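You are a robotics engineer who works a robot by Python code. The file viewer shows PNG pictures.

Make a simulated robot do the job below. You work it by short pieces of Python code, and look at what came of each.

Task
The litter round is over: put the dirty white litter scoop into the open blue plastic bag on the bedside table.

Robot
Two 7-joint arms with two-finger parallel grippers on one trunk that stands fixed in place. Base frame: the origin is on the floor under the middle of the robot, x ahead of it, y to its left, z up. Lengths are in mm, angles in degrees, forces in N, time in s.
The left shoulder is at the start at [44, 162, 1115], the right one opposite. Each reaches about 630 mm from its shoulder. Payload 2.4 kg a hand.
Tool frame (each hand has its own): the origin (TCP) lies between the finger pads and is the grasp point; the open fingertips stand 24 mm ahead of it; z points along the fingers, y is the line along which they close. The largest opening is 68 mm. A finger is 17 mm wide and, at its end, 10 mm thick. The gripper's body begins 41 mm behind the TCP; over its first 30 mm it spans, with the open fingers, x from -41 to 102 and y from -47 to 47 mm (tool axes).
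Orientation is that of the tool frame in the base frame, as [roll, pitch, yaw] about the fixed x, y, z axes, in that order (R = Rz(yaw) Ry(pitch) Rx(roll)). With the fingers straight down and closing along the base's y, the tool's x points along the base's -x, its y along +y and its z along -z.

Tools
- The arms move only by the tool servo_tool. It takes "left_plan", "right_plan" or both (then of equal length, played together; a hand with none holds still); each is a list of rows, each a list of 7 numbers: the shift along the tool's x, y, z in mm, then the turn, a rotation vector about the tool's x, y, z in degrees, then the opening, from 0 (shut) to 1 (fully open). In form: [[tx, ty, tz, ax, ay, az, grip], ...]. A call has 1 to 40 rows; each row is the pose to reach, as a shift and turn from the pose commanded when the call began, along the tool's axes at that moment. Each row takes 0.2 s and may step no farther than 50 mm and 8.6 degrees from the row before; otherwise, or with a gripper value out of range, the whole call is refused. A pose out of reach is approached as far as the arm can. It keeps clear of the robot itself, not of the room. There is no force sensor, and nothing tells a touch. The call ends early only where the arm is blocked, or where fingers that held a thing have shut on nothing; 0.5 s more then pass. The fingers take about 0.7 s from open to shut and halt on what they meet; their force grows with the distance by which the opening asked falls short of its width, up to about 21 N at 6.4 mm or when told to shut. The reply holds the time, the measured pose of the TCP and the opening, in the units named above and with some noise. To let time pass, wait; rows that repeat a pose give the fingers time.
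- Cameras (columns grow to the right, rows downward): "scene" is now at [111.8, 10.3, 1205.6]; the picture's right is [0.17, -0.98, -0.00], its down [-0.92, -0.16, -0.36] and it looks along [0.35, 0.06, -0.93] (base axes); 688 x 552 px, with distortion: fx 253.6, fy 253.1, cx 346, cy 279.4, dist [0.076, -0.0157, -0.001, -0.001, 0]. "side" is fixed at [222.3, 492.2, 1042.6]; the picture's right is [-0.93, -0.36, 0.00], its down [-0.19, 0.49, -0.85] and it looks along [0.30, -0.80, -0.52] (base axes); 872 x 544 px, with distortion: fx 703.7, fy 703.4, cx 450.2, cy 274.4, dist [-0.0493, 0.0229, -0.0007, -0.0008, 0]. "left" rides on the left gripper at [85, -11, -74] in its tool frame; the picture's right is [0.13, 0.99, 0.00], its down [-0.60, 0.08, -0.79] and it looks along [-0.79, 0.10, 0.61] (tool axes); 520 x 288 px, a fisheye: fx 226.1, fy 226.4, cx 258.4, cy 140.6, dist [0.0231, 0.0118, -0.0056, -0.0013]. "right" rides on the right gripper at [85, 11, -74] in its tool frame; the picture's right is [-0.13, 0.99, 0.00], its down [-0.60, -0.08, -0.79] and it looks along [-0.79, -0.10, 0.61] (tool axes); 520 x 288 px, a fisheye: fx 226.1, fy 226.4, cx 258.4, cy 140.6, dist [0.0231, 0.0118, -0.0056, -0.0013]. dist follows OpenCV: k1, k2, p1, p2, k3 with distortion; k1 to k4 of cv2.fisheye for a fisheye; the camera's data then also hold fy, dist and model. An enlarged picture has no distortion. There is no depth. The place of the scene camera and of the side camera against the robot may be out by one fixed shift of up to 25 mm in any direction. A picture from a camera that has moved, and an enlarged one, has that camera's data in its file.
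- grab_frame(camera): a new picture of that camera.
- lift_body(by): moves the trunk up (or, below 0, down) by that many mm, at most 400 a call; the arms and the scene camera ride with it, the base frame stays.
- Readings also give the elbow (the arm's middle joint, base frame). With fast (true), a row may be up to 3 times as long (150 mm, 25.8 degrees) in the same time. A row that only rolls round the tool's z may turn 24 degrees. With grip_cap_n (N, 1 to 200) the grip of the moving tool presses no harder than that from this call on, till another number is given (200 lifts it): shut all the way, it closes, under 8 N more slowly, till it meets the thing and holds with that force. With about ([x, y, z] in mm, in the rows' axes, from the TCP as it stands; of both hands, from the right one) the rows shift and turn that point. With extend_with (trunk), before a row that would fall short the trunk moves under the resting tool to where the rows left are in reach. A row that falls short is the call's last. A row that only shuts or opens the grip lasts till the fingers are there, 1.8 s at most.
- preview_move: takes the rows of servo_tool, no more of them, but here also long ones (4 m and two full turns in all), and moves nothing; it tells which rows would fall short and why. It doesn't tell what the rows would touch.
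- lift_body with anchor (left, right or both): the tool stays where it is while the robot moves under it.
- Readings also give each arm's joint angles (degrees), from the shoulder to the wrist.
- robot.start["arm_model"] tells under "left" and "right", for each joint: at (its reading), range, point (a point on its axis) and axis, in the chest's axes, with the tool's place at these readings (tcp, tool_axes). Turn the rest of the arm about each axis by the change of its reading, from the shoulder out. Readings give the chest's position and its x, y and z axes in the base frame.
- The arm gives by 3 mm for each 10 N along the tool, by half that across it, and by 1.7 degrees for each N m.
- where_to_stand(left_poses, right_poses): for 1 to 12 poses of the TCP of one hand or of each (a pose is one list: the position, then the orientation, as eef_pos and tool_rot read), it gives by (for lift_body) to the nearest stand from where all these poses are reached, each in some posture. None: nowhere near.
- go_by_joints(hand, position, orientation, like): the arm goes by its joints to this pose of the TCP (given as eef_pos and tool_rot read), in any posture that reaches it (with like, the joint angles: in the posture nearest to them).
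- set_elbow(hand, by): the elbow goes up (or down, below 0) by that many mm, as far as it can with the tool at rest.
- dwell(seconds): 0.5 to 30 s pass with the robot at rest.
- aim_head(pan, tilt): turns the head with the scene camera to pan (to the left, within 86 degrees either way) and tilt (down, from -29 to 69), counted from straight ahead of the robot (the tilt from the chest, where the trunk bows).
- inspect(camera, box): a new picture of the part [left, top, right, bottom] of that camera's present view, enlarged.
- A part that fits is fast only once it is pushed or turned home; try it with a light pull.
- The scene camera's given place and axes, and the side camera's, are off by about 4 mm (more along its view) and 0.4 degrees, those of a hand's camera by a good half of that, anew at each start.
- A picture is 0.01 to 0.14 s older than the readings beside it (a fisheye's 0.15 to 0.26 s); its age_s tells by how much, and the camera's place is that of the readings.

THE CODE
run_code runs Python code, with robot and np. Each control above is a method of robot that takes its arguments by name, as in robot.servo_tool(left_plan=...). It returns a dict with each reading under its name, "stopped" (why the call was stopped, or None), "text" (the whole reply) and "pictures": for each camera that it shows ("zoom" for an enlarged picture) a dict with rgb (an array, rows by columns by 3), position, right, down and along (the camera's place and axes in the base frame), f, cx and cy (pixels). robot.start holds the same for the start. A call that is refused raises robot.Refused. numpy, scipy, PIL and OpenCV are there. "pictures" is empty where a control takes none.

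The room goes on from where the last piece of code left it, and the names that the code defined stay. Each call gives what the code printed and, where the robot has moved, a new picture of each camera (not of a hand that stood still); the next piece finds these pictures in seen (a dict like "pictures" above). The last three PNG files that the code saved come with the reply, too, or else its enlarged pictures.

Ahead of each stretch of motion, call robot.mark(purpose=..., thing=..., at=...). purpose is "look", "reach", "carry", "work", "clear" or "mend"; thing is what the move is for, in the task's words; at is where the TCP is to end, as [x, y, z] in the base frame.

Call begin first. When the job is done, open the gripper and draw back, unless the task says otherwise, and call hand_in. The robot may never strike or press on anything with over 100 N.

Request:
begin()

```text
The code runs in /workdir/runs/start0.
time_s: 0.0
left_eef_pos: [316.3, 85.8, 776.1]
left_tool_rot: [180.0, -0.1, -180.0]
left_gripper_width: 68.0
left_joint angles: [13.8, -4.8, -13.5, 103.0, -3.0, -112.0, 13.0]
left_elbow: [104.7, 137.7, 883.9]
right_eef_pos: [294.6, -140.8, 739.6]
right_tool_rot: [180.0, -0.1, 180.0]
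right_gripper_width: 67.7
right_joint angles: [28.0, 38.3, -52.5, 104.0, 40.6, -87.5, 49.0]
right_elbow: [137.4, -295.6, 937.7]
trunk travel left (down, up): [-330.0, 520.0]
chest position: [27.9, -0.9, 1117.0]
chest axes: [[0.9949, -0.0001, -0.101], [0.0002, 1.0, 0.0008], [0.101, -0.0009, 0.9949]]
head pan, tilt: [10.0, 68.8]
at 0 s; pictures: scene, right, left, side
```

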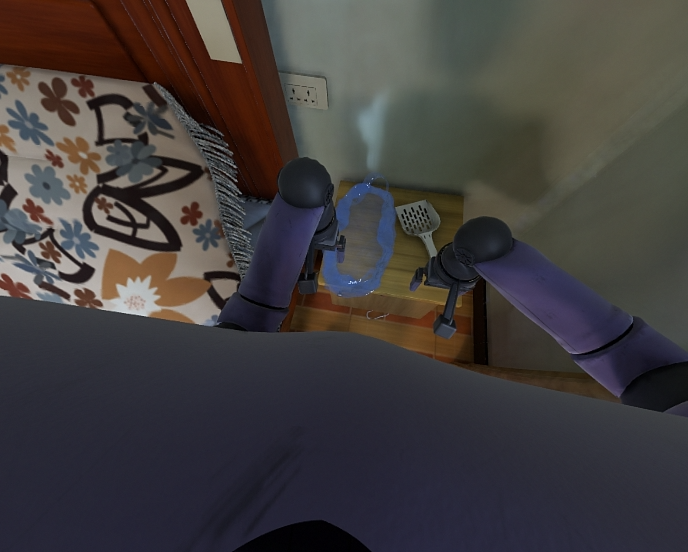

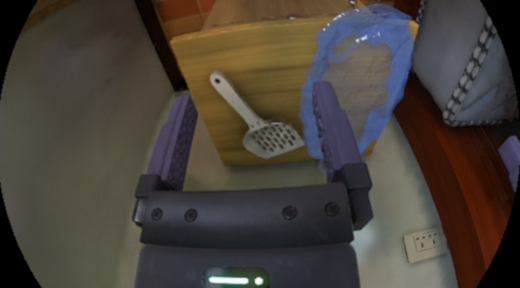

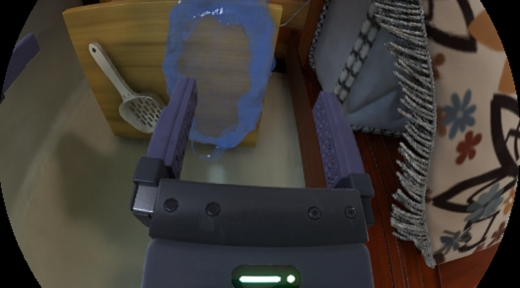

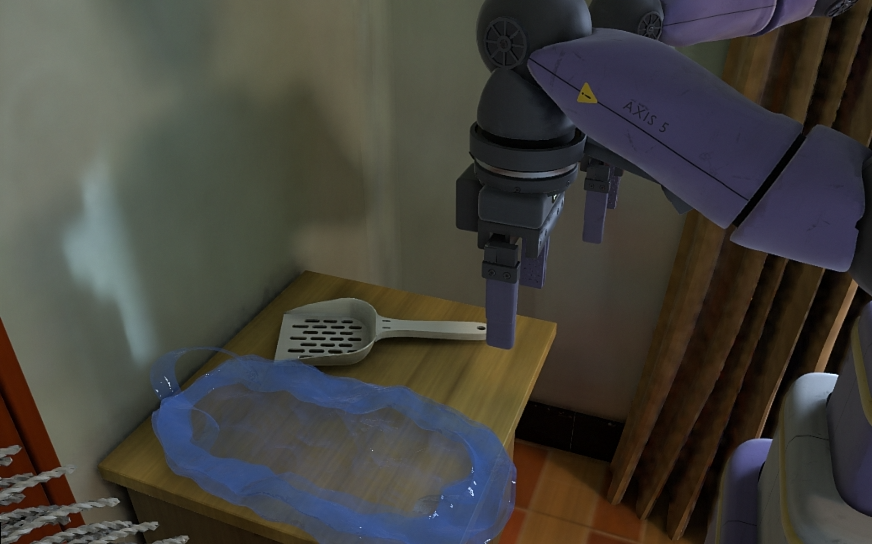

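```python
from PIL import Image
import cv2, json
S=robot.start
print(S.keys())
for k,p in S['pictures'].items():
    print(k,{a:(b if a!='rgb' else b.shape) for a,b in p.items()})
print(S['arm_model'])
z1=robot.inspect(camera='scene',box=[310,160,490,320])
z2=robot.inspect(camera='side',box=[250,265,520,405])
z3=robot.inspect(camera='side',box=[100,290,560,544])
for z in (z1,z2,z3):
    print({a:(b if a!='rgb' else b.shape) for a,b in z['pictures']['zoom'].items()})
```

```text
dict_keys(['stopped', 'text', 'time_s', 'left_eef_pos', 'left_tool_rot', 'left_gripper_width', 'left_joint angles', 'left_elbow', 'right_eef_pos', 'right_tool_rot', 'right_gripper_width', 'right_joint angles', 'right_elbow', 'trunk travel left (down, up)', 'chest position', 'chest axes', 'head pan, tilt', 'pictures', 'arm_model'])
scene {'position': array([ 111.8,   10.3, 1205.6]), 'right': array([ 0.1728, -0.985 , -0.0015]), 'down': array([-0.9194, -0.1607, -0.3589]), 'along': array([ 0.3533,  0.0634, -0.9334]), 'f': 253.6, 'cx': 346.0, 'cy': 279.4, 'fy': 253.1, 'dist': array([ 0.076 , -0.0157, -0.001 , -0.001 ,  0.    ]), 'model': 'radial', 'age_s': 0.048, 'rgb': (552, 688, 3)}
right {'position': array([ 209.6, -129.1,  814.1]), 'right': array([0.1284, 0.9918, 0.0015]), 'down': array([ 0.606 , -0.0796,  0.7915]), 'along': array([ 0.785 , -0.1007, -0.6113]), 'f': 226.1, 'cx': 258.4, 'cy': 140.6, 'fy': 226.4, 'dist': array([ 0.0231,  0.0118, -0.0056, -0.0013]), 'model': 'fisheye', 'age_s': 0.188, 'rgb': (288, 520, 3)}
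left {'position': array([230.7,  74.9, 849.7]), 'right': array([-0.1282,  0.9918,  0.0013]), 'down': array([0.6061, 0.0773, 0.7916]), 'along': array([ 0.785 ,  0.1023, -0.611 ]), 'f': 226.1, 'cx': 258.4, 'cy': 140.6, 'fy': 226.4, 'dist': array([ 0.0231,  0.0118, -0.0056, -0.0013]), 'model': 'fisheye', 'age_s': 0.223, 'rgb': (288, 520, 3)}
side {'position': array([ 222.3,  492.2, 1042.6]), 'right': array([-0.9348, -0.3553,  0.    ]), 'down': array([-0.1853,  0.4875, -0.8532]), 'along': array([ 0.3031, -0.7976, -0.5215]), 'f': 703.7, 'cx': 450.2, 'cy': 274.4, 'fy': 703.4, 'dist': array([-0.0493,  0.0229, -0.0007, -0.0008,  0.    ]), 'model': 'radial', 'age_s': 0.104, 'rgb': (544, 872, 3)}
{'left': {'at': [13.83, -4.84, -13.54, 102.98, -2.97, -111.97, 12.98], 'range': [[-66.0, 170.0], [-23.0, 147.0], [-147.0, 147.0], [2.0, 144.0], [-164.0, 164.0], [-115.0, 115.0], [-172.0, 172.0]], 'point': [[15.6, 102.0, -0.1], [15.6, 163.2, -0.1], [33.0, 157.1, -69.5], [98.1, 136.7, -224.6], [170.6, 118.5, -214.9], [299.7, 87.2, -144.9], [305.4, 87.2, -199.6]], 'axis': [[-0.0001, -1.0, 0.0008], [0.9701, 0.0001, 0.2428], [-0.2419, 0.0851, 0.9665], [-0.2472, -0.9687, 0.0234], [-0.86, 0.2082, -0.466], [-0.2237, -0.9744, -0.0224], [-0.1036, 0.0009, 0.9946]], 'slides': [False, False, False, False, False, False, False], 'tcp': [316.9, 87.1, -310.0], 'tool_axes': [[-0.9946, 0.0002, -0.1036], [0.0003, 1.0, -0.0009], [0.1036, -0.0009, -0.9946]]}, 'right': {'at': [27.97, 38.33, -52.52, 103.97, 40.57, -87.5, 49.0], 'range': [[-66.0, 170.0], [-23.0, 147.0], [-147.0, 147.0], [2.0, 144.0], [-164.0, 164.0], [-115.0, 115.0], [-172.0, 172.0]], 'point': [[15.6, -100.2, 0.1], [15.6, -161.3, 0.1], [42.2, -205.8, -49.4], [124.4, -293.5, -168.9], [185.1, -252.1, -185.7], [283.7, -138.9, -182.1], [289.4, -139.0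, -236.8]], 'axis': [[-0.0001, -1.0, 0.0008], [-0.8814, -0.0003, -0.4725], [0.3705, -0.6208, -0.6908], [0.5211, -0.4768, 0.708], [0.6567, 0.7537, 0.0242], [0.7504, -0.6563, 0.0787], [0.1038, -0.0006, -0.9946]], 'slides': [False, False, False, False, False, False, False], 'tcp': [300.9, -139.0, -347.2], 'tool_axes': [[-0.9946, 0.0003, -0.1038], [0.0003, 1.0, -0.0006], [0.1038, -0.0006, -0.9946]]}}
{'position': array([ 111.8,   10.3, 1205.6]), 'right': array([ 0.1728, -0.985 , -0.0015]), 'down': array([-0.9194, -0.1607, -0.3589]), 'along': array([ 0.3533,  0.0634, -0.9334]), 'f': 879.6, 'cx': 161.7, 'cy': 407.1, 'age_s': 0.048, 'rgb': (548, 688, 3)}
{'position': array([ 222.3,  492.2, 1042.6]), 'right': array([-0.9348, -0.3553,  0.    ]), 'down': array([-0.1853,  0.4875, -0.8532]), 'along': array([ 0.3031, -0.7976, -0.5215]), 'f': 2262.2, 'cx': 646.8, 'cy': 76.2, 'age_s': 0.104, 'rgb': (545, 872, 3)}
{'position': array([ 222.3,  492.2, 1042.6]), 'right': array([-0.9348, -0.3553,  0.    ]), 'down': array([-0.1853,  0.4875, -0.8532]), 'along': array([ 0.3031, -0.7976, -0.5215]), 'f': 1315.2, 'cx': 664.7, 'cy': 8.8, 'age_s': 0.104, 'rgb': (545, 872, 3)}
at 0 s; pictures: 002_zoom.png, 003_zoom.png, 004_zoom.png
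```

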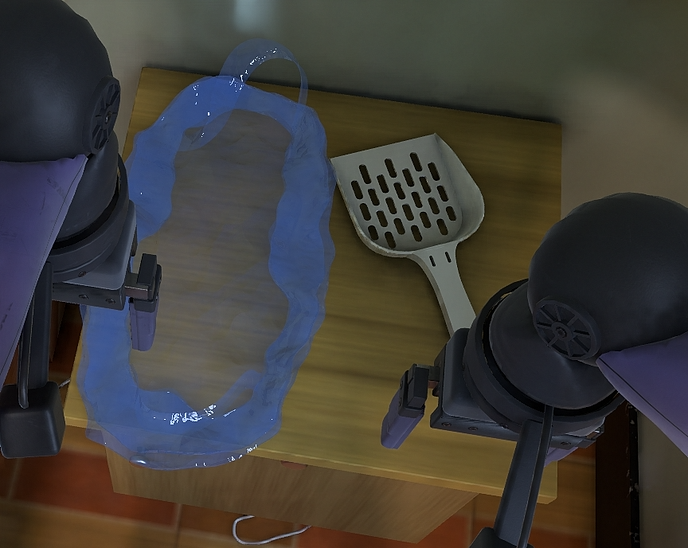

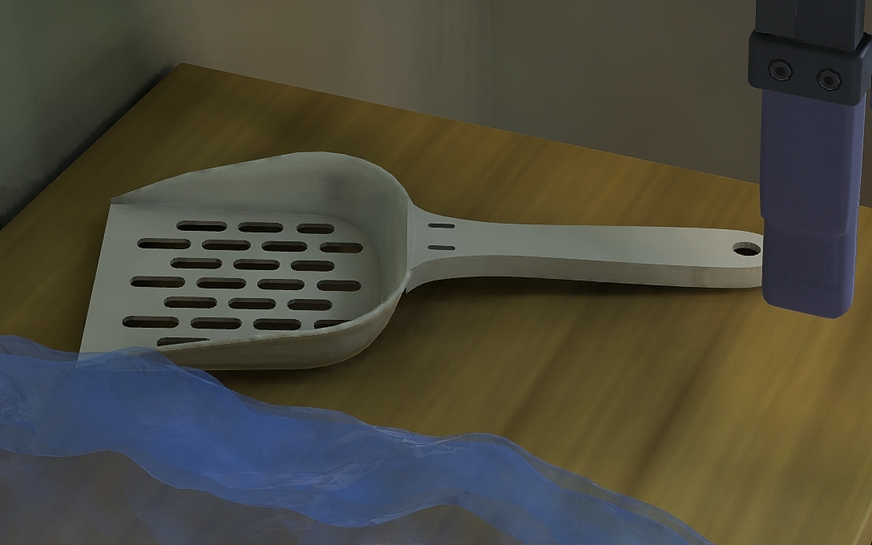

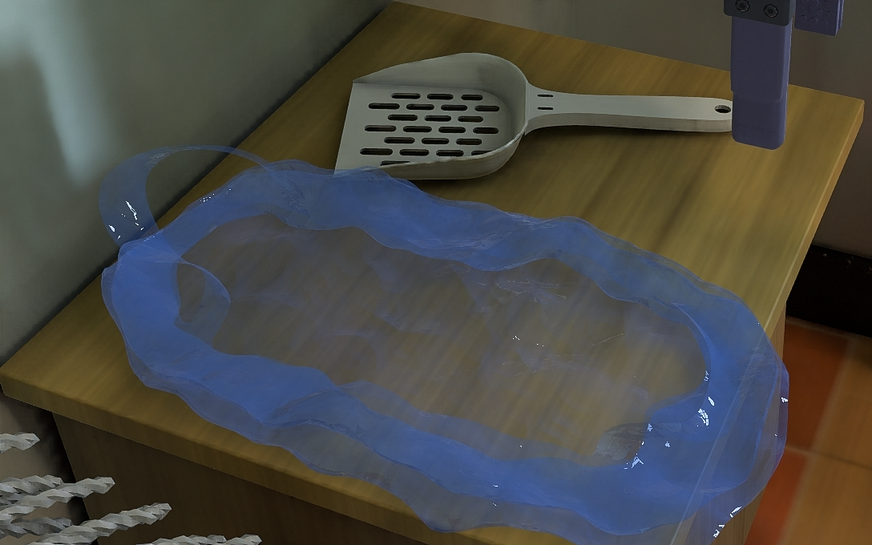

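```python
z4=robot.inspect(camera='right',box=[165,20,335,180])
z5=robot.inspect(camera='left',box=[60,0,300,170])
z6=robot.inspect(camera='right',box=[270,0,440,180])
Z={i+1:z['pictures']['zoom'] for i,z in enumerate((z1,z2,z3,z4,z5,z6))}
for i in (4,5,6):
    print({a:(b if a!='rgb' else b.shape) for a,b in Z[i].items()})
```

```text
{'position': array([ 209.6, -129.1,  814.1]), 'right': array([0.1284, 0.9918, 0.0015]), 'down': array([ 0.606 , -0.0796,  0.7915]), 'along': array([ 0.785 , -0.1007, -0.6113]), 'f': 598.4, 'cx': 288.3, 'cy': 390.2, 'age_s': 0.188, 'rgb': (520, 520, 3)}
{'position': array([230.7,  74.9, 849.7]), 'right': array([-0.1282,  0.9918,  0.0013]), 'down': array([0.6061, 0.0773, 0.7916]), 'along': array([ 0.785 ,  0.1023, -0.611 ]), 'f': 322.2, 'cx': 451.7, 'cy': 391.8, 'age_s': 0.223, 'rgb': (520, 520, 3)}
{'position': array([ 209.6, -129.1,  814.1]), 'right': array([0.1284, 0.9918, 0.0015]), 'down': array([ 0.606 , -0.0796,  0.7915]), 'along': array([ 0.785 , -0.1007, -0.6113]), 'f': 452.2, 'cx': -23.4, 'cy': 419.8, 'age_s': 0.188, 'rgb': (520, 520, 3)}
at 0 s; pictures: 005_zoom.png, 006_zoom.png, 007_zoom.png
```

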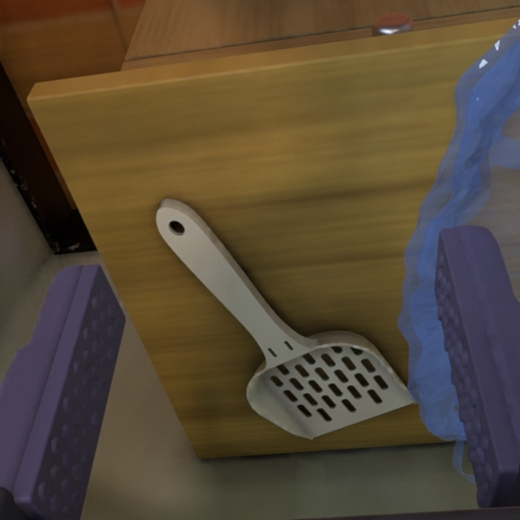

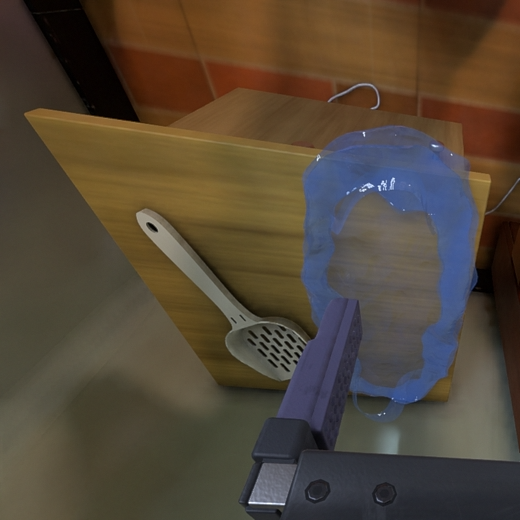

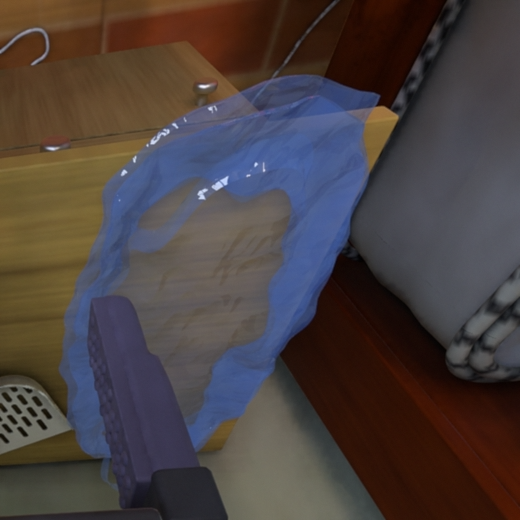

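```python
def ray(p,u,v):
    if 'dist' in p and p.get('model'):
        K=np.array([[p['f'],0,p['cx']],[0,p['fy'],p['cy']],[0,0,1.]])
        pt=np.array([[[u,v]]],float)
        n=(cv2.fisheye.undistortPoints(pt,K,np.array(p['dist'],float)) if p['model']=='fisheye' else cv2.undistortPoints(pt,K,np.array(p['dist'],float)))[0,0]
    else: n=((u-p['cx'])/p['f'],(v-p['cy'])/p['f'])
    d=n[0]*p['right']+n[1]*p['down']+p['along']
    return np.array(p['position'],float),d/np.linalg.norm(d)
def tri(rs):
    A=np.zeros((3,3));b=np.zeros(3)
    for o,d in rs:
        M=np.eye(3)-np.outer(d,d);A+=M;b+=M@o
    x=np.linalg.solve(A,b)
    return x,[round(float(np.linalg.norm(np.cross(x-o,d))),1) for o,d in rs]
def onz(p,u,v,z):
    o,d=ray(p,u,v);return o+d*(z-o[2])/d[2]
def proj(p,X):
    X=np.atleast_2d(X)-p['position']
    c=np.stack([X@p['right'],X@p['down'],X@p['along']],1)
    if 'dist' in p and p.get('model'):
        K=np.array([[p['f'],0,p['cx']],[0,p['fy'],p['cy']],[0,0,1.]])
        if p['model']=='fisheye': return cv2.fisheye.projectPoints(c[None],np.zeros(3),np.zeros(3),K,np.array(p['dist'],float))[0].reshape(-1,2)
        return cv2.projectPoints(c,np.zeros(3),np.zeros(3),K,np.array(p['dist'],float))[0].reshape(-1,2)
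    return np.stack([p['cx']+p['f']*c[:,0]/c[:,2],p['cy']+p['f']*c[:,1]/c[:,2]],1)
np.set_printoptions(precision=1,suppress=True)
obs={'hole':{2:(746,248),4:(176,227),5:(152,227)},
'A':{1:(332,158),2:(78,366),4:(415,402)},
'B':{1:(435,134),2:(110,203),4:(311,438)},
's1':{1:(432,260),2:(441,248),4:(289,345),5:(243,317)},
's2':{1:(448,258),2:(441,226),4:(272,352),5:(235,321)},
'tFR':{1:(561,124),2:(181,63),4:(201,458),5:(219,384)},
'tNR':{1:(556,497),3:(864,100),4:(28,97),5:(25,113)},
'tFL':{1:(142,67),3:(0,370)},
'tNL':{1:(64,415),5:(490,180),6:(398,119)},
}
for k,o in obs.items():
    print(k,*tri([ray(Z[i],*uv) for i,uv in o.items()]))
    a=[ray(Z[i],*uv) for i,uv in o.items() if i<=3];b=[ray(Z[i],*uv) for i,uv in o.items() if i>3]
    if len(a)>1: print('   fixed',*tri(a))
    if len(b)>1: print('   hands',*tri(b))
```

```text
hole [ 449.  -235.6  486.4] [8.4, 3.0, 5.3]
   hands [ 444.9 -234.   485.2] [1.2, 1.2]
A [667.4 -66.2 490. ] [6.3, 5.6, 6.3]
   fixed [659.9 -58.8 503.5] [1.6, 1.6]
B [ 715.2 -165.6  489.4] [7.8, 6.2, 7.1]
   fixed [ 705.2 -154.2  504.6] [2.5, 2.5]
s1 [ 558.1 -169.   502.5] [9.5, 8.1, 5.2, 7.9]
   fixed [ 554.1 -156.8  519.1] [1.9, 1.9]
   hands [ 553.7 -172.4  499.2] [2.0, 2.0]
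s2 [ 564.8 -183.1  502.3] [8.5, 8.1, 5.5, 6.0]
   fixed [ 560.2 -171.2  518.1] [2.7, 2.7]
   hands [ 564.1 -187.5  496.6] [1.3, 1.3]
tFR [ 755.7 -292.6  476.2] [8.4, 8.8, 3.7, 9.0]
   fixed [ 747.3 -278.9  493.8] [2.0, 2.0]
   hands [ 745.4 -292.2  476.3] [2.5, 2.5]
tNR [ 357.6 -287.3  485.2] [6.3, 7.3, 7.1, 5.8]
   fixed [ 360.8 -279.5  493.8] [1.9, 1.9]
   hands [ 356.7 -297.5  472. ] [0.7, 0.7]
tFL [744.1 142.5 495.6] [1.9, 1.9]
   fixed [744.1 142.5 495.6] [1.9, 1.9]
tNL [362.1 138.2 468.5] [8.8, 8.4, 0.7]
   hands [355.4 130.3 477.6] [2.5, 2.5]
at 0 s; pictures: none, as the robot has not moved
```

```python
from scipy.optimize import least_squares
from scipy.spatial.transform import Rotation as Rot
names=list(obs)
camof={1:'scene',2:'side',3:'side',4:'right',5:'left',6:'right'}
cams=['scene','side','right','left']
def adj(p,cam,par):
    i=cams.index(cam);q=dict(p)
    t=par[3+6*i:6+6*i];R=Rot.from_rotvec(np.radians(par[6+6*i:9+6*i])).as_matrix()
    q['position']=p['position']+t+(par[:3] if i<2 else 0)
    for a in ('right','down','along'): q[a]=R@p[a]
    return q
def res(x):
    par=x[:27];P=x[27:].reshape(-1,3);r=[]
    for k,X in zip(names,P):
        for i,uv in obs[k].items():
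            r+=list((proj(adj(Z[i],camof[i],par),X)[0]-uv)/(3 if k=='tNL' else 1.3))
    r+=list(par[:3]/15)
    for i in range(4):
        s=1 if i<2 else .55
        r+=list(par[3+6*i:6+6*i]/(2.7*s))+list(par[6+6*i:9+6*i]/(.27*s))
    return np.array(r)
x0=np.r_[np.zeros(27),np.concatenate([tri([ray(Z[i],*uv) for i,uv in obs[k].items()])[0] for k in names])]
sol=least_squares(res,x0,loss='soft_l1')
par=sol.x[:27];print(sol.cost,par[:3],np.round(par[3:].reshape(4,6),2))
P=dict(zip(names,sol.x[27:].reshape(-1,3)))
for k in P: print(k,P[k])
ZA={i:adj(Z[i],camof[i],par) for i in Z}
def ortho(p,z,x0=280,x1=800,y0=-320,y1=200,s=1.8):
    xs=np.arange(x1,x0,-1/s);ys=np.arange(y1,y0,-1/s)
    X,Y=np.meshgrid(xs,ys,indexing='ij')
    uv=proj(p,np.stack([X.ravel(),Y.ravel(),np.full(X.size,z)],1)).reshape(X.shape+(2,)).astype(np.float32)
    im=cv2.remap(np.ascontiguousarray(p['rgb']),uv[...,0],uv[...,1],cv2.INTER_CUBIC)
    im=np.clip(im*1.4,0,255).astype(np.uint8);o=im.copy()
    for x in range(int(np.ceil(x0/50)*50),x1,50):
        r=int((x1-x)*s);cv2.line(o,(0,r),(im.shape[1],r),(255,255,255),1);cv2.putText(im,str(x),(2,r-2),0,.4,(255,255,0),1);cv2.putText(o,str(x),(2,r-2),0,.4,(255,255,0),1)
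    for y in range(int(np.ceil(y0/50)*50),y1,50):
        c=int((y1-y)*s);cv2.line(o,(c,0),(c,im.shape[0]),(255,255,255),1);cv2.putText(im,str(y),(c+2,12),0,.4,(255,255,0),1);cv2.putText(o,str(y),(c+2,12),0,.4,(255,255,0),1)
    return cv2.addWeighted(im,.75,o,.25,0)
Image.fromarray(ortho(ZA[1],490)).save('o1.png')
Image.fromarray(ortho(ZA[3],490)).save('o3.png')
Image.fromarray(ortho(ZA[5],490)).save('o5.png')
```

```text
6.142207143253001 [ -7.6 -10.   -7.9] [[ 0.3 -1.   0.4 -0.  -0.  -0. ]
 [-0.5  0.7 -0.7  0.2  0.  -0.1]
 [-0.1  0.7 -0.7 -0.   0.1  0.1]
 [ 0.2 -0.6  0.7 -0.1 -0.1 -0.1]]
hole [ 442.4 -231.9  489.4]
A [655.3 -69.9 489.9]
B [ 702.9 -168.   489.4]
s1 [ 550.1 -170.7  503.4]
s2 [ 556.7 -184.7  503.1]
tFR [ 743.8 -292.1  478.9]
tNR [ 354.8 -294.1  477.2]
tFL [741.4 132.  481.6]
tNL [355.9 130.2 477.6]
at 0 s; pictures: o1.png, o3.png, o5.png
```

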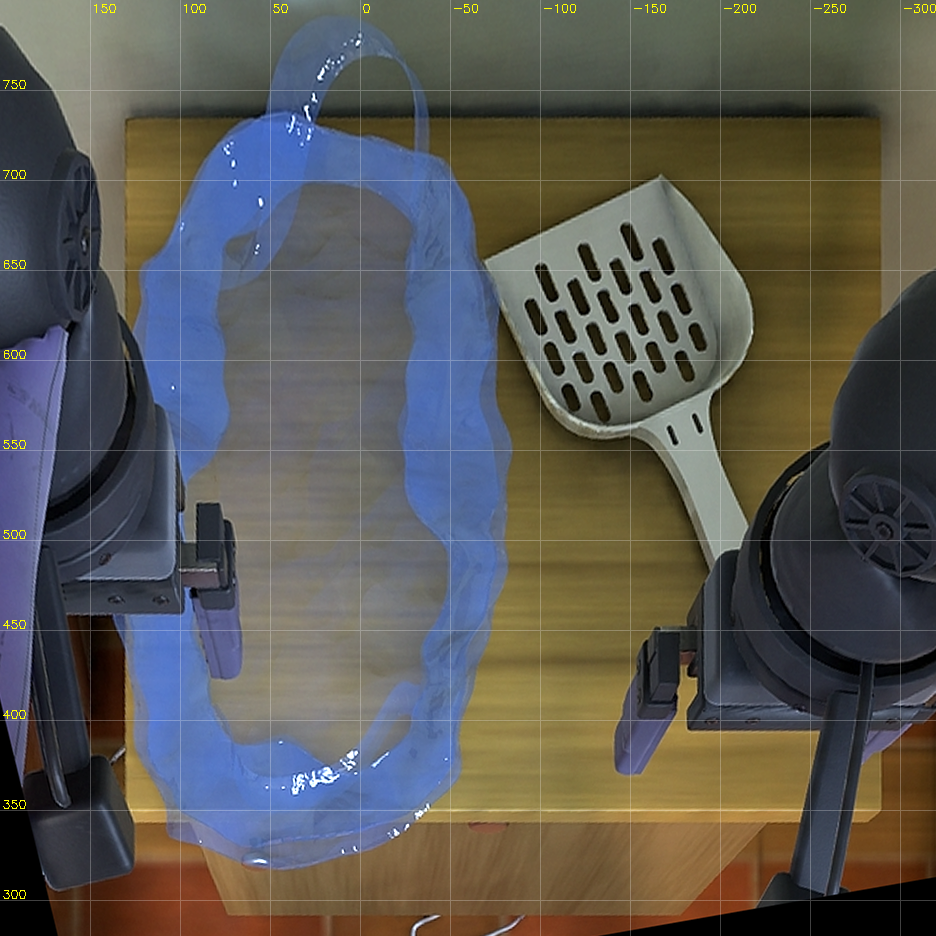

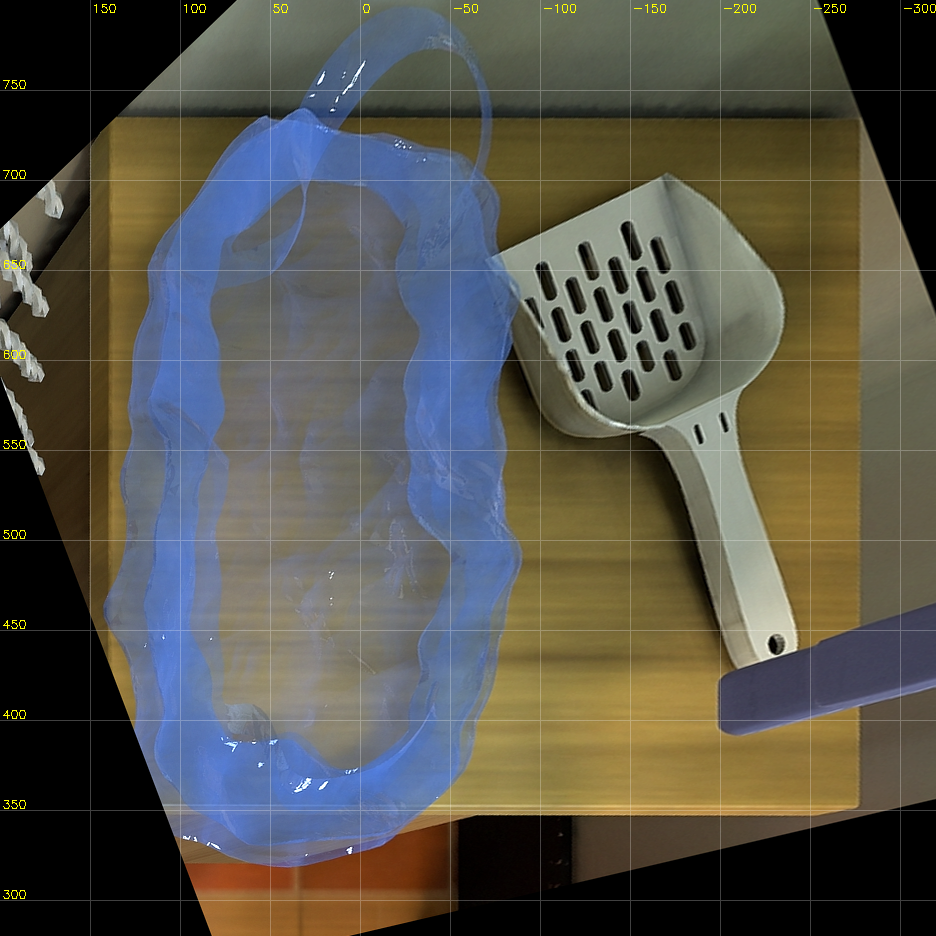

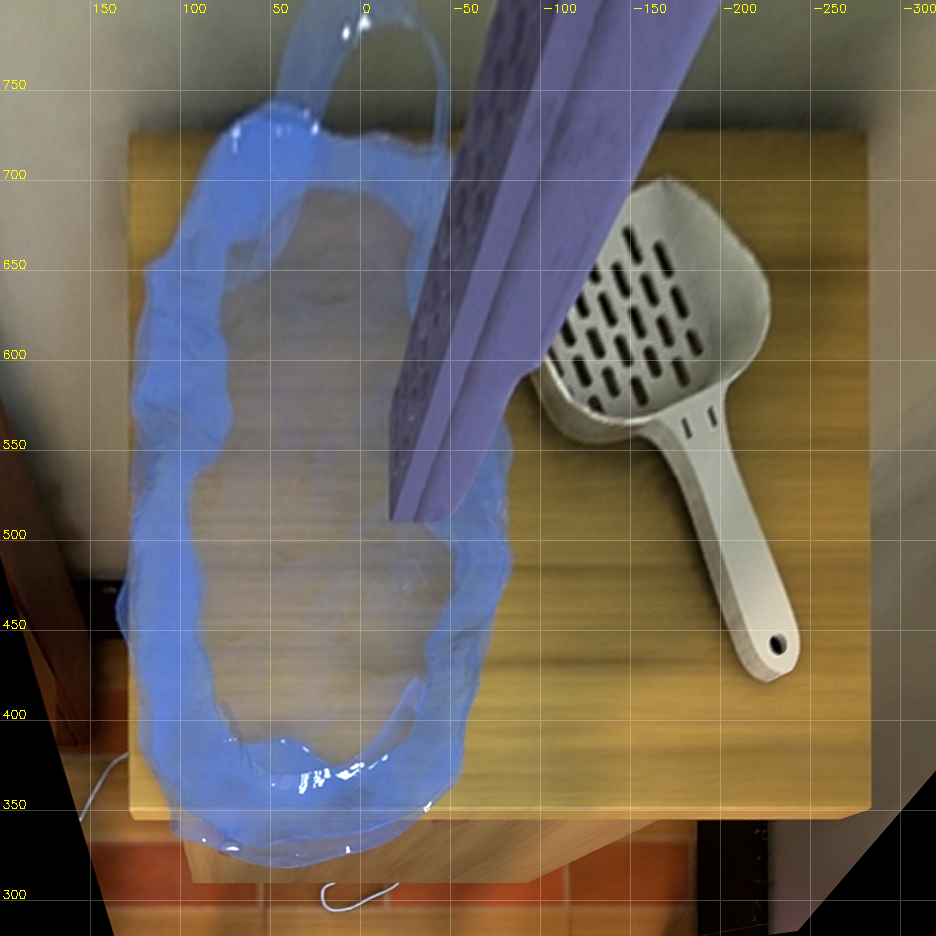

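```python
def zoom(cam,box,name=None,gain=1.4):
    p=robot.inspect(camera=cam,box=box)['pictures']['zoom']
    if name: Image.fromarray(np.clip(p['rgb']*gain,0,255).astype(np.uint8)).save(name)
    return adj(p,cam,par) if cam in('scene','side') else p
b1=zoom('side',[135,335,345,485],'b1.png')
b2=zoom('side',[300,375,530,544],'b2.png')
b3=zoom('scene',[315,170,410,302],'b3.png')
```

```text
at 0 s; pictures: b1.png, b2.png, b3.png
```

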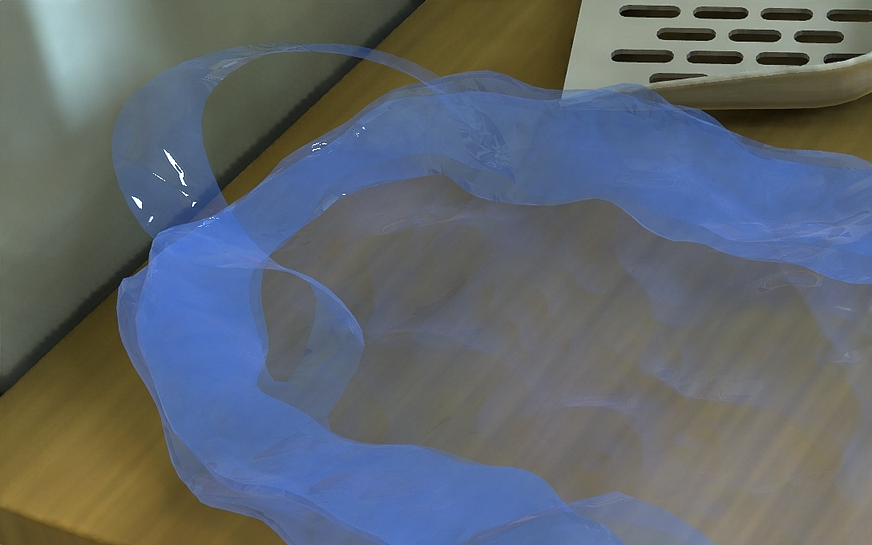

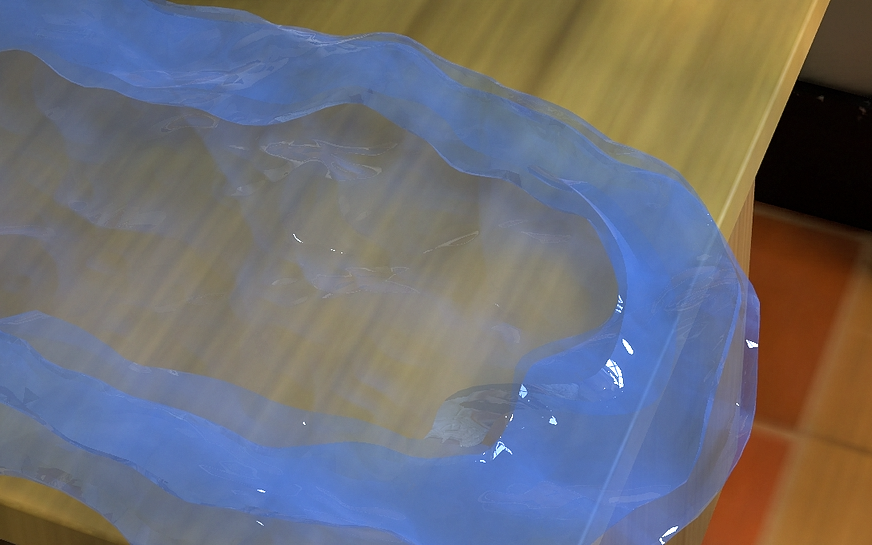

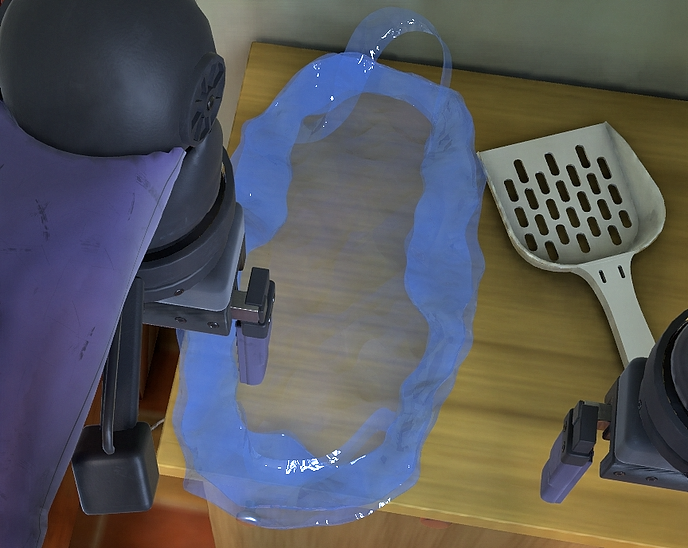

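```python
def Rt(yaw,lean=0,az=None):
    # fingers down, camera toward the robot at yaw 0; lean: fingertips go toward azimuth az
    R=Rot.from_euler('z',yaw,degrees=True)*Rot.from_matrix(np.diag([-1.,1,-1]))
    az=yaw if az is None else az
    ax=np.array([np.sin(np.radians(az)),-np.cos(np.radians(az)),0])
    return Rot.from_rotvec(ax*np.radians(lean))*R
def pose(p,R): return [float(v) for v in p]+[float(v) for v in R.as_euler('xyz',degrees=True)]
for lean in (0,10,20,30):
    g=pose([520,-195,505],Rt(25.5,lean))
    pB=pose([490,25,507],Rt(0,lean))
    pA=pose([582,15,507],Rt(175,lean))
    pA2=pose([582,15,507],Rt(175,-lean))
    for n,q in (('g',[g]),('B',[pB]),('gB',[g,pB]),('A',[pA]),('A2',[pA2])):
        print(lean,n,robot.where_to_stand(right_poses=q)['text'].replace('\n',' | '))
```

```text
0 g by: -300.0
0 B by: None
0 gB by: None
0 A by: None
0 A2 by: None
10 g by: -300.0
10 B by: -300.0
10 gB by: -300.0
10 A by: None
10 A2 by: None
20 g by: -300.0
20 B by: -300.0
20 gB by: -300.0
20 A by: None
20 A2 by: None
30 g by: -300.0
30 B by: -300.0
30 gB by: -300.0
30 A by: None
30 A2 by: None
at 0 s; pictures: scene, side
```

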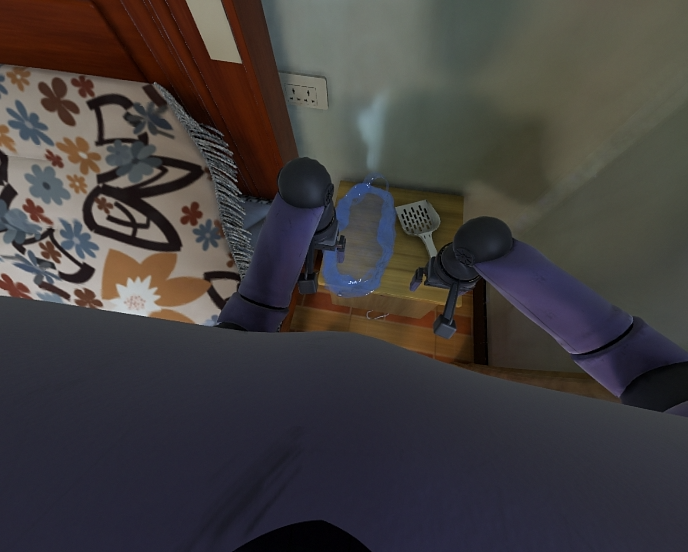

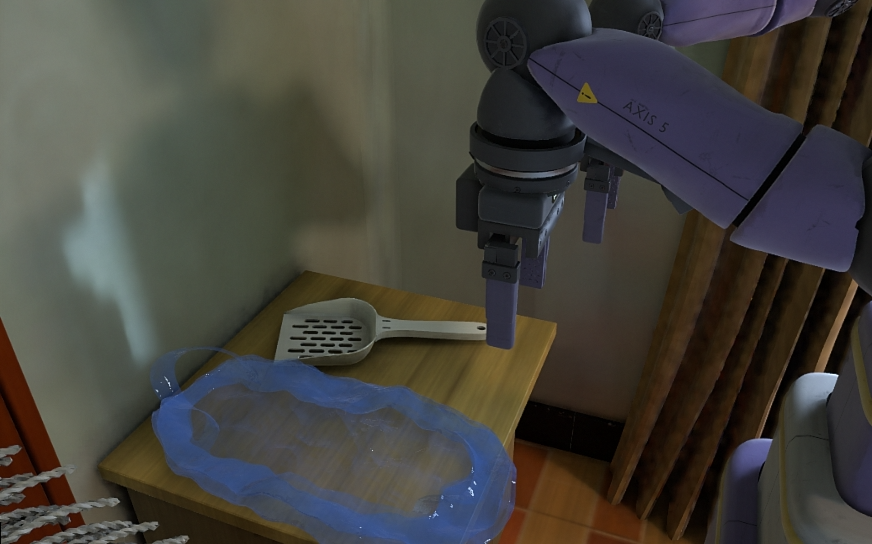

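```python
SP={k:adj(S['pictures'][k],k,par) for k in cams}
print('curtain foot',onz(SP['side'],612,500,20),onz(SP['side'],680,540,20),'skirting',onz(SP['side'],520,440,0),onz(SP['side'],610,462,0),onz(SP['scene'],474,360,0))
# bed features: small blue flower / red flower
for n,a,b in (('blueflower',(207,234),(457,112)),('redflower',(191,214),(467,147)),('fringe far',(156,84),(432,265))):
    print(n,*tri([ray(SP['scene'],*a),ray(SP['left'],*b)]))
AM=S['arm_model']
def fk(side,q,cp=None,ca=None):
    m=AM[side];cp=np.array(S['chest position'] if cp is None else cp);ca=np.array(S['chest axes'] if ca is None else ca).T
    R=np.eye(3);t=np.zeros(3);pts=[]
    for i in range(7):
        p=np.array(m['point'][i]);a=np.array(m['axis'][i]);a=a/np.linalg.norm(a)
        pts.append(R@p+t)
        Ri=Rot.from_rotvec(a*np.radians(q[i]-m['at'][i])).as_matrix()
        t=R@(p-Ri@p)+t;R=R@Ri
    pts.append(R@np.array(m['tcp'])+t)
    return np.array(pts)@ca.T+cp, ca@R@np.array(m['tool_axes']).T
def ik(side,p,R,q0,cp=None,ca=None,w=0.02):
    lo,hi=np.array(AM[side]['range']).T
    def f(q):
        P_,R_=fk(side,q,cp,ca)
        return np.r_[P_[-1]-p,np.degrees((R.inv()*Rot.from_matrix(R_)).as_rotvec())*3,w*(q-q0)]
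    s=least_squares(f,np.clip(q0,lo+1.1,hi-1.1),bounds=(lo+1,hi-1));return s.x,np.linalg.norm(s.fun[:6])
for side in('left','right'):
    q=np.array(S[side+'_joint angles']);print(fk(side,q)[0])
    for dz in range(0,-301,-30):
        cp=np.array(S['chest position'])+[0,0,dz]
        q,e=ik(side,np.array(S[side+'_eef_pos']),Rt(0),q,cp)
        if dz%60==0: print(side,dz,q,round(e,1),fk(side,q,cp)[0][3])
```

```text
curtain foot [ 246.3 -428.1   20. ] [ 121.2 -381.5   20. ] skirting [ 449.5 -535.3    0. ] [ 267.1 -539.1    0. ] [ 279.3 -543.5    0. ]
blueflower [359.  372.3 673.1] [0.4, 0.4]
redflower [382.3 393.7 714.2] [1.0, 1.0]
fringe far [571.6 450.6 849.7] [1.4, 1.4]
[[  43.4  101.1 1115.4]
 [  43.4  162.3 1115.5]
 [  53.7  156.3 1044.6]
 [ 102.7  136.2  883.7]
 [ 175.8  118.   886. ]
 [ 311.4   86.7  942.5]
 [ 311.5   86.8  887.5]
 [ 311.7   87.   776.5]]
left 0 [  14.9   -5.   -13.4  101.4   -2.9 -111.6   13. ] 0.0 [107.2 135.3 885. ]
left -60 [  13.5  -22.    -3.   112.1  -24.9 -114.    -6.5] 21.5 [100.   71.4 839.9]
left -120 [  12.1  -22.    -8.3  122.5  -27.8 -114.    -6.9] 58.2 [ 94.3  69.2 779.5]
left -180 [  12.6  -22.   -13.5  130.8  -31.8 -114.    -7.8] 93.1 [ 95.6  67.  720.7]
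left -240 [  15.8  -22.   -17.9  136.1  -36.4 -114.    -9.2] 126.9 [107.   65.2 664.6]
left -300 [  22.9  -22.   -20.2  137.6  -40.6 -114.   -11.3] 159.7 [131.9  64.3 614.3]
[[  43.4 -101.1 1115.4]
 [  43.4 -162.2 1115.4]
 [  64.9 -206.6 1063.4]
 [ 134.7 -294.2  936.2]
 [ 193.4 -252.7  913.4]
 [ 291.8 -139.5  907.3]
 [ 292.  -139.5  852.4]
 [ 292.4 -139.2  741.4]]
right 0 [ 28.3  38.1 -52.5 102.9  40.8 -87.2  48.3] 0.0 [ 135.8 -293.4  936.2]
right -60 [ 32.3  41.2 -48.7 114.5  47.2 -98.4  52.7] 0.0 [ 145.5 -305.1  890.9]
right -120 [  38.2   42.   -44.   122.5   55.9 -109.5   57.5] 0.0 [ 161.7 -308.8  845.8]
right -180 [  52.3   45.1  -46.6  126.7   70.8 -114.    66. ] 0.0 [ 188.5 -318.2  823.7]
right -240 [  71.    48.1  -53.   126.6   87.3 -114.    72.7] 0.0 [ 209.5 -326.1  817. ]
right -300 [  89.8   48.7  -59.5  122.5  101.4 -114.    75.1] 0.0 [ 218.5 -327.2  811.1]
at 0 s; pictures: none, as the robot has not moved
```

```python
c1=zoom('left',[270,0,450,170],'c1.png',1.8)
c2=zoom('right',[380,0,520,150],'c2.png',1.8)
c3=zoom('scene',[170,150,350,340],'c3.png',1.8)
```

```text
at 0 s; pictures: c1.png, c2.png, c3.png
```

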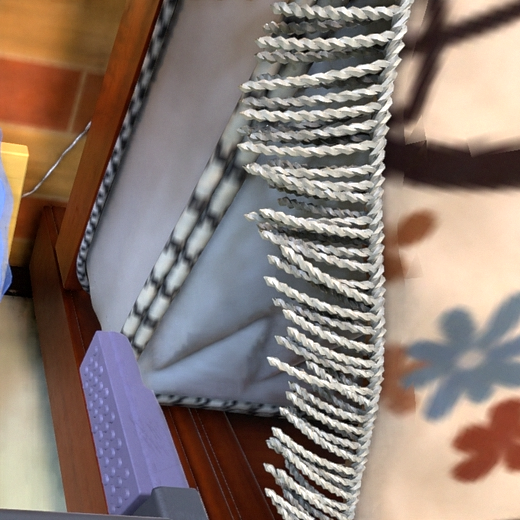

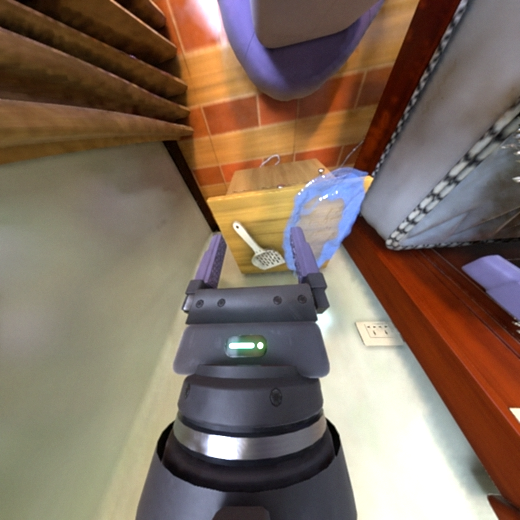

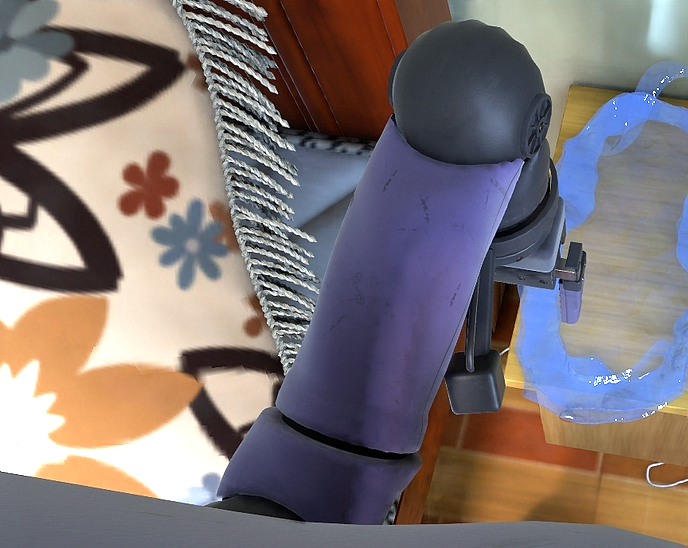

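```python
print('fringe tip',*tri([ray(c1,245,215),ray(c3,322,283)]),*tri([ray(c1,265,280),ray(c3,316,240)]),*tri([ray(c1,266,360),ray(c3,316,240)]),*tri([ray(c1,265,280),ray(c3,322,283)]))
def line_x(o1,d1,o2,d2):
    t=np.linalg.solve(np.array([d1[1:],-d2[1:]]).T,(o2-o1)[1:]);return o1+t[0]*d1,o2+t[1]*d2
print('mattress top',line_x(*ray(c1,190,240),*ray(c2,450,180)))
print('mattress low',line_x(*ray(c1,130,120),*ray(c2,420,90)))
print('frame',line_x(*ray(c1,92,120),*ray(c2,393,90)))
for uv in ((245,215),(240,147),(242,87),(258,40),(275,8)):
    o,d=ray(c1,*uv);print([o+d*(y-o[1])/d[1] for y in (250,280,300)])
for uv in ((72,468),(118,502),(158,526),(188,541)):
    o,d=ray(SP['side'],*uv);print('s',[o+d*(y-o[1])/d[1] for y in (250,280,300)])
print('base front',onz(c2,288,100,150),onz(c2,288,100,250),'leg',[onz(c2,270,48,z) for z in (300,400,500)],[onz(c2,345,30,z) for z in (300,400,500)])
print('leg',*tri([ray(c2,268,47),ray(SP['side'],800,378)]))
```

```text
fringe tip [382.3 315.3 525.7] [24.4, 24.4] [405.6 319.3 574.8] [21.6, 21.6] [386.4 278.6 659.6] [0.7, 0.7] [371.3 291.5 599.3] [3.4, 3.4]
mattress top (array([390.3, 280.3, 507.2]), array([369.3, 280.3, 507.2]))
mattress low (array([363. , 261.7, 306. ]), array([241. , 261.7, 306. ]))
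frame (array([384.4, 236.8, 242.7]), array([235.4, 236.8, 242.7]))
[array([328.7, 250. , 598.7]), array([345.5, 280. , 555.8]), array([356.7, 300. , 527.1])]
[array([306.9, 250. , 555.9]), array([319.9, 280. , 505.6]), array([328.6, 300. , 472. ])]
[array([284.5, 250. , 523.1]), array([293.7, 280. , 467.1]), array([299.8, 300. , 429.8])]
[array([263.7, 250. , 514.4]), array([269.4, 280. , 457. ]), array([273.2, 300. , 418.7])]
[array([249.7, 250. , 515.7]), array([253. , 280. , 458.5]), array([255.2, 300. , 420.3])]
s [array([594.8, 250. , 652.3]), array([545.8, 280. , 701.4]), array([513.1, 300. , 734.2])]
s [array([559.1, 250. , 631.3]), array([514.7, 280. , 683.2]), array([485.1, 300. , 717.8])]
s [array([526.3, 250. , 620. ]), array([486.1, 280. , 673.3]), array([459.3, 300. , 708.9])]
s [array([501.2, 250. , 615.3]), array([464.2, 280. , 669.2]), array([439.6, 300. , 705.2])]
base front [216.2 -34.8 150. ] [215.2 -49.  250. ] leg [array([141.9, -97.7, 300. ]), array([ 155.1, -103.8,  400. ]), array([ 168.3, -109.9,  500. ])] [array([143.1,  52.9, 300. ]), array([156. ,  17.5, 400. ]), array([169. , -17.9, 500. ])]
leg [ 132.7 -111.9  600.5] [48.0, 48.0]
at 0 s; pictures: none, as the robot has not moved
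```

```python
cur={s:(np.array(S[s+'_eef_pos'],float),Rot.from_euler('xyz',S[s+'_tool_rot'],degrees=True)) for s in('left','right')}
def upd(r):
    for s in('left','right'): cur[s]=(np.array(r[s+'_eef_pos'],float),Rot.from_euler('xyz',r[s+'_tool_rot'],degrees=True))
    print(r['text'])
def torows(s,poses):
    p0,R0=cur[s]
    return [[float(v) for v in np.r_[R0.inv().apply(np.array(p)-p0),np.degrees((R0.inv()*R).as_rotvec()),g]] for p,R,g in poses]
def seg(p0,R0,p1,R1,n,g0,g1=None):
    g1=g0 if g1 is None else g1;rv=(R1*R0.inv()).as_rotvec();out=[]
    for i in range(1,n+1):
        t=i/n;t=t*t*(3-2*t)
        out.append((np.array(p0)+(np.array(p1)-np.array(p0))*t,Rot.from_rotvec(rv*t)*R0,g0+(g1-g0)*t))
    return out
Lp=seg(*cur['left'],[315,180,915],Rt(0,36),8,1)
Rp=seg(*cur['right'],[432,-226,715],Rt(25.7,15),8,1)
for s,pl in(('left',Lp),('right',Rp)):
    q=np.array(S[s+'_joint angles'])
    for p,R,g in pl:
        q,e=ik(s,p,R,q);print(s,q,round(e,1),fk(s,q)[0][3])
for dz in range(0,-321,-40):
    cp=np.array(S['chest position'])+[0,0,dz];q,e=ik('right',p,R,q,cp);print(dz,q,round(e,1),fk('right',q,cp)[0][3])
print(robot.preview_move(left_plan=torows('left',Lp),right_plan=torows('right',Rp))['text'])
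```

```text
left [  14.2   -4.4  -13.2  104.1   -2.8 -112.1   12.6] 0.0 [104.6 137.9 884. ]
left [  12.6   -2.8  -12.6  110.8   -2.6 -112.8   11.7] 0.0 [ 97.9 145.  881.7]
left [  10.7   -0.6  -11.2  119.3   -1.9 -113.3   10.4] 0.0 [ 90.3 154.7 879.5]
left [   9.     1.7   -8.8  127.9   -0.6 -113.3    8.8] 0.0 [ 83.7 165.6 878.2]
left [   7.8    3.8   -5.4  135.4    1.6 -112.8    7.1] 0.0 [ 79.  175.7 877.8]
left [   7.2    5.4   -1.5  141.     4.3 -112.     5.5] 0.0 [ 76.4 184.  878.1]
left [   8.     6.1    1.9  143.     6.7 -111.6    4. ] 4.5 [ 79.9 188.4 879. ]
left [   9.     5.7    3.6  143.     7.5 -111.8    2.7] 8.3 [ 83.7 187.7 879.6]
right [ 28.9  38.3 -52.4 101.6  41.2 -86.   46.2] 0.0 [ 137.5 -294.2  937.6]
right [ 30.4  38.8 -52.3  98.   41.9 -82.7  40.6] 0.0 [ 141.6 -295.9  941.2]
right [ 32.5  39.1 -52.1  92.4  43.3 -77.9  32.4] 0.0 [ 147.7 -296.9  945.6]
right [ 35.1  38.7 -51.9  85.   45.3 -72.2  22.2] 0.0 [ 155.7 -295.7  949.8]
right [ 37.9  37.5 -51.6  76.1  48.1 -66.6  10.9] 0.0 [ 165.4 -291.5  953.4]
right [ 40.8  35.5 -51.1  66.7  51.4 -61.7  -0.4] 0.0 [ 176.1 -284.5  956.3]
right [ 43.3  33.4 -50.6  58.6  54.4 -58.3  -9.7] 0.0 [ 185.5 -276.9  958.8]
right [ 44.3  32.3 -50.3  55.   55.7 -57.1 -13.6] 0.0 [ 189.7 -273.2  960. ]
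0 [ 44.3  32.3 -50.3  55.   55.7 -57.1 -13.6] 0.0 [ 189.7 -273.2  960. ]
-40 [ 45.   38.1 -49.5  67.6  55.7 -64.5  -7.4] 0.0 [ 183.9 -294.1  931.4]
-80 [ 47.   42.2 -48.2  76.6  57.  -71.3  -3.4] 0.0 [ 182.3 -308.5  904.3]
-120 [ 50.   45.2 -46.7  83.2  59.2 -77.9  -0.5] 0.0 [ 183.6 -318.4  877.9]
-160 [ 53.8  47.1 -45.2  87.7  61.8 -84.3   1.6] 0.0 [ 187.3 -324.8  851.8]
-200 [ 58.5  48.  -43.7  90.3  64.5 -90.7   3.1] 0.0 [ 193.2 -328.   826.2]
-240 [ 64.   48.  -42.3  91.2  67.2 -97.1   4.2] 0.0 [ 201.  -328.3  801.5]
-280 [  70.3   47.1  -41.3   90.3   69.5 -103.3    4.8] 0.0 [ 210.4 -325.7  778.3]
-320 [  77.2   45.3  -40.7   87.7   71.2 -109.3    4.9] 0.0 [ 220.7 -320.4  757.4]
left hand would fall short: row 7, 8 (row 7: joint 4 at its end (1 is at the shoulder); short by 5.0 mm and 1.0 degrees; the last pose is in reach with the trunk moved by 50.0 mm; with extend_with the robot looks for a place from which the rows are in reach)
at 0 s; pictures: scene, side
```

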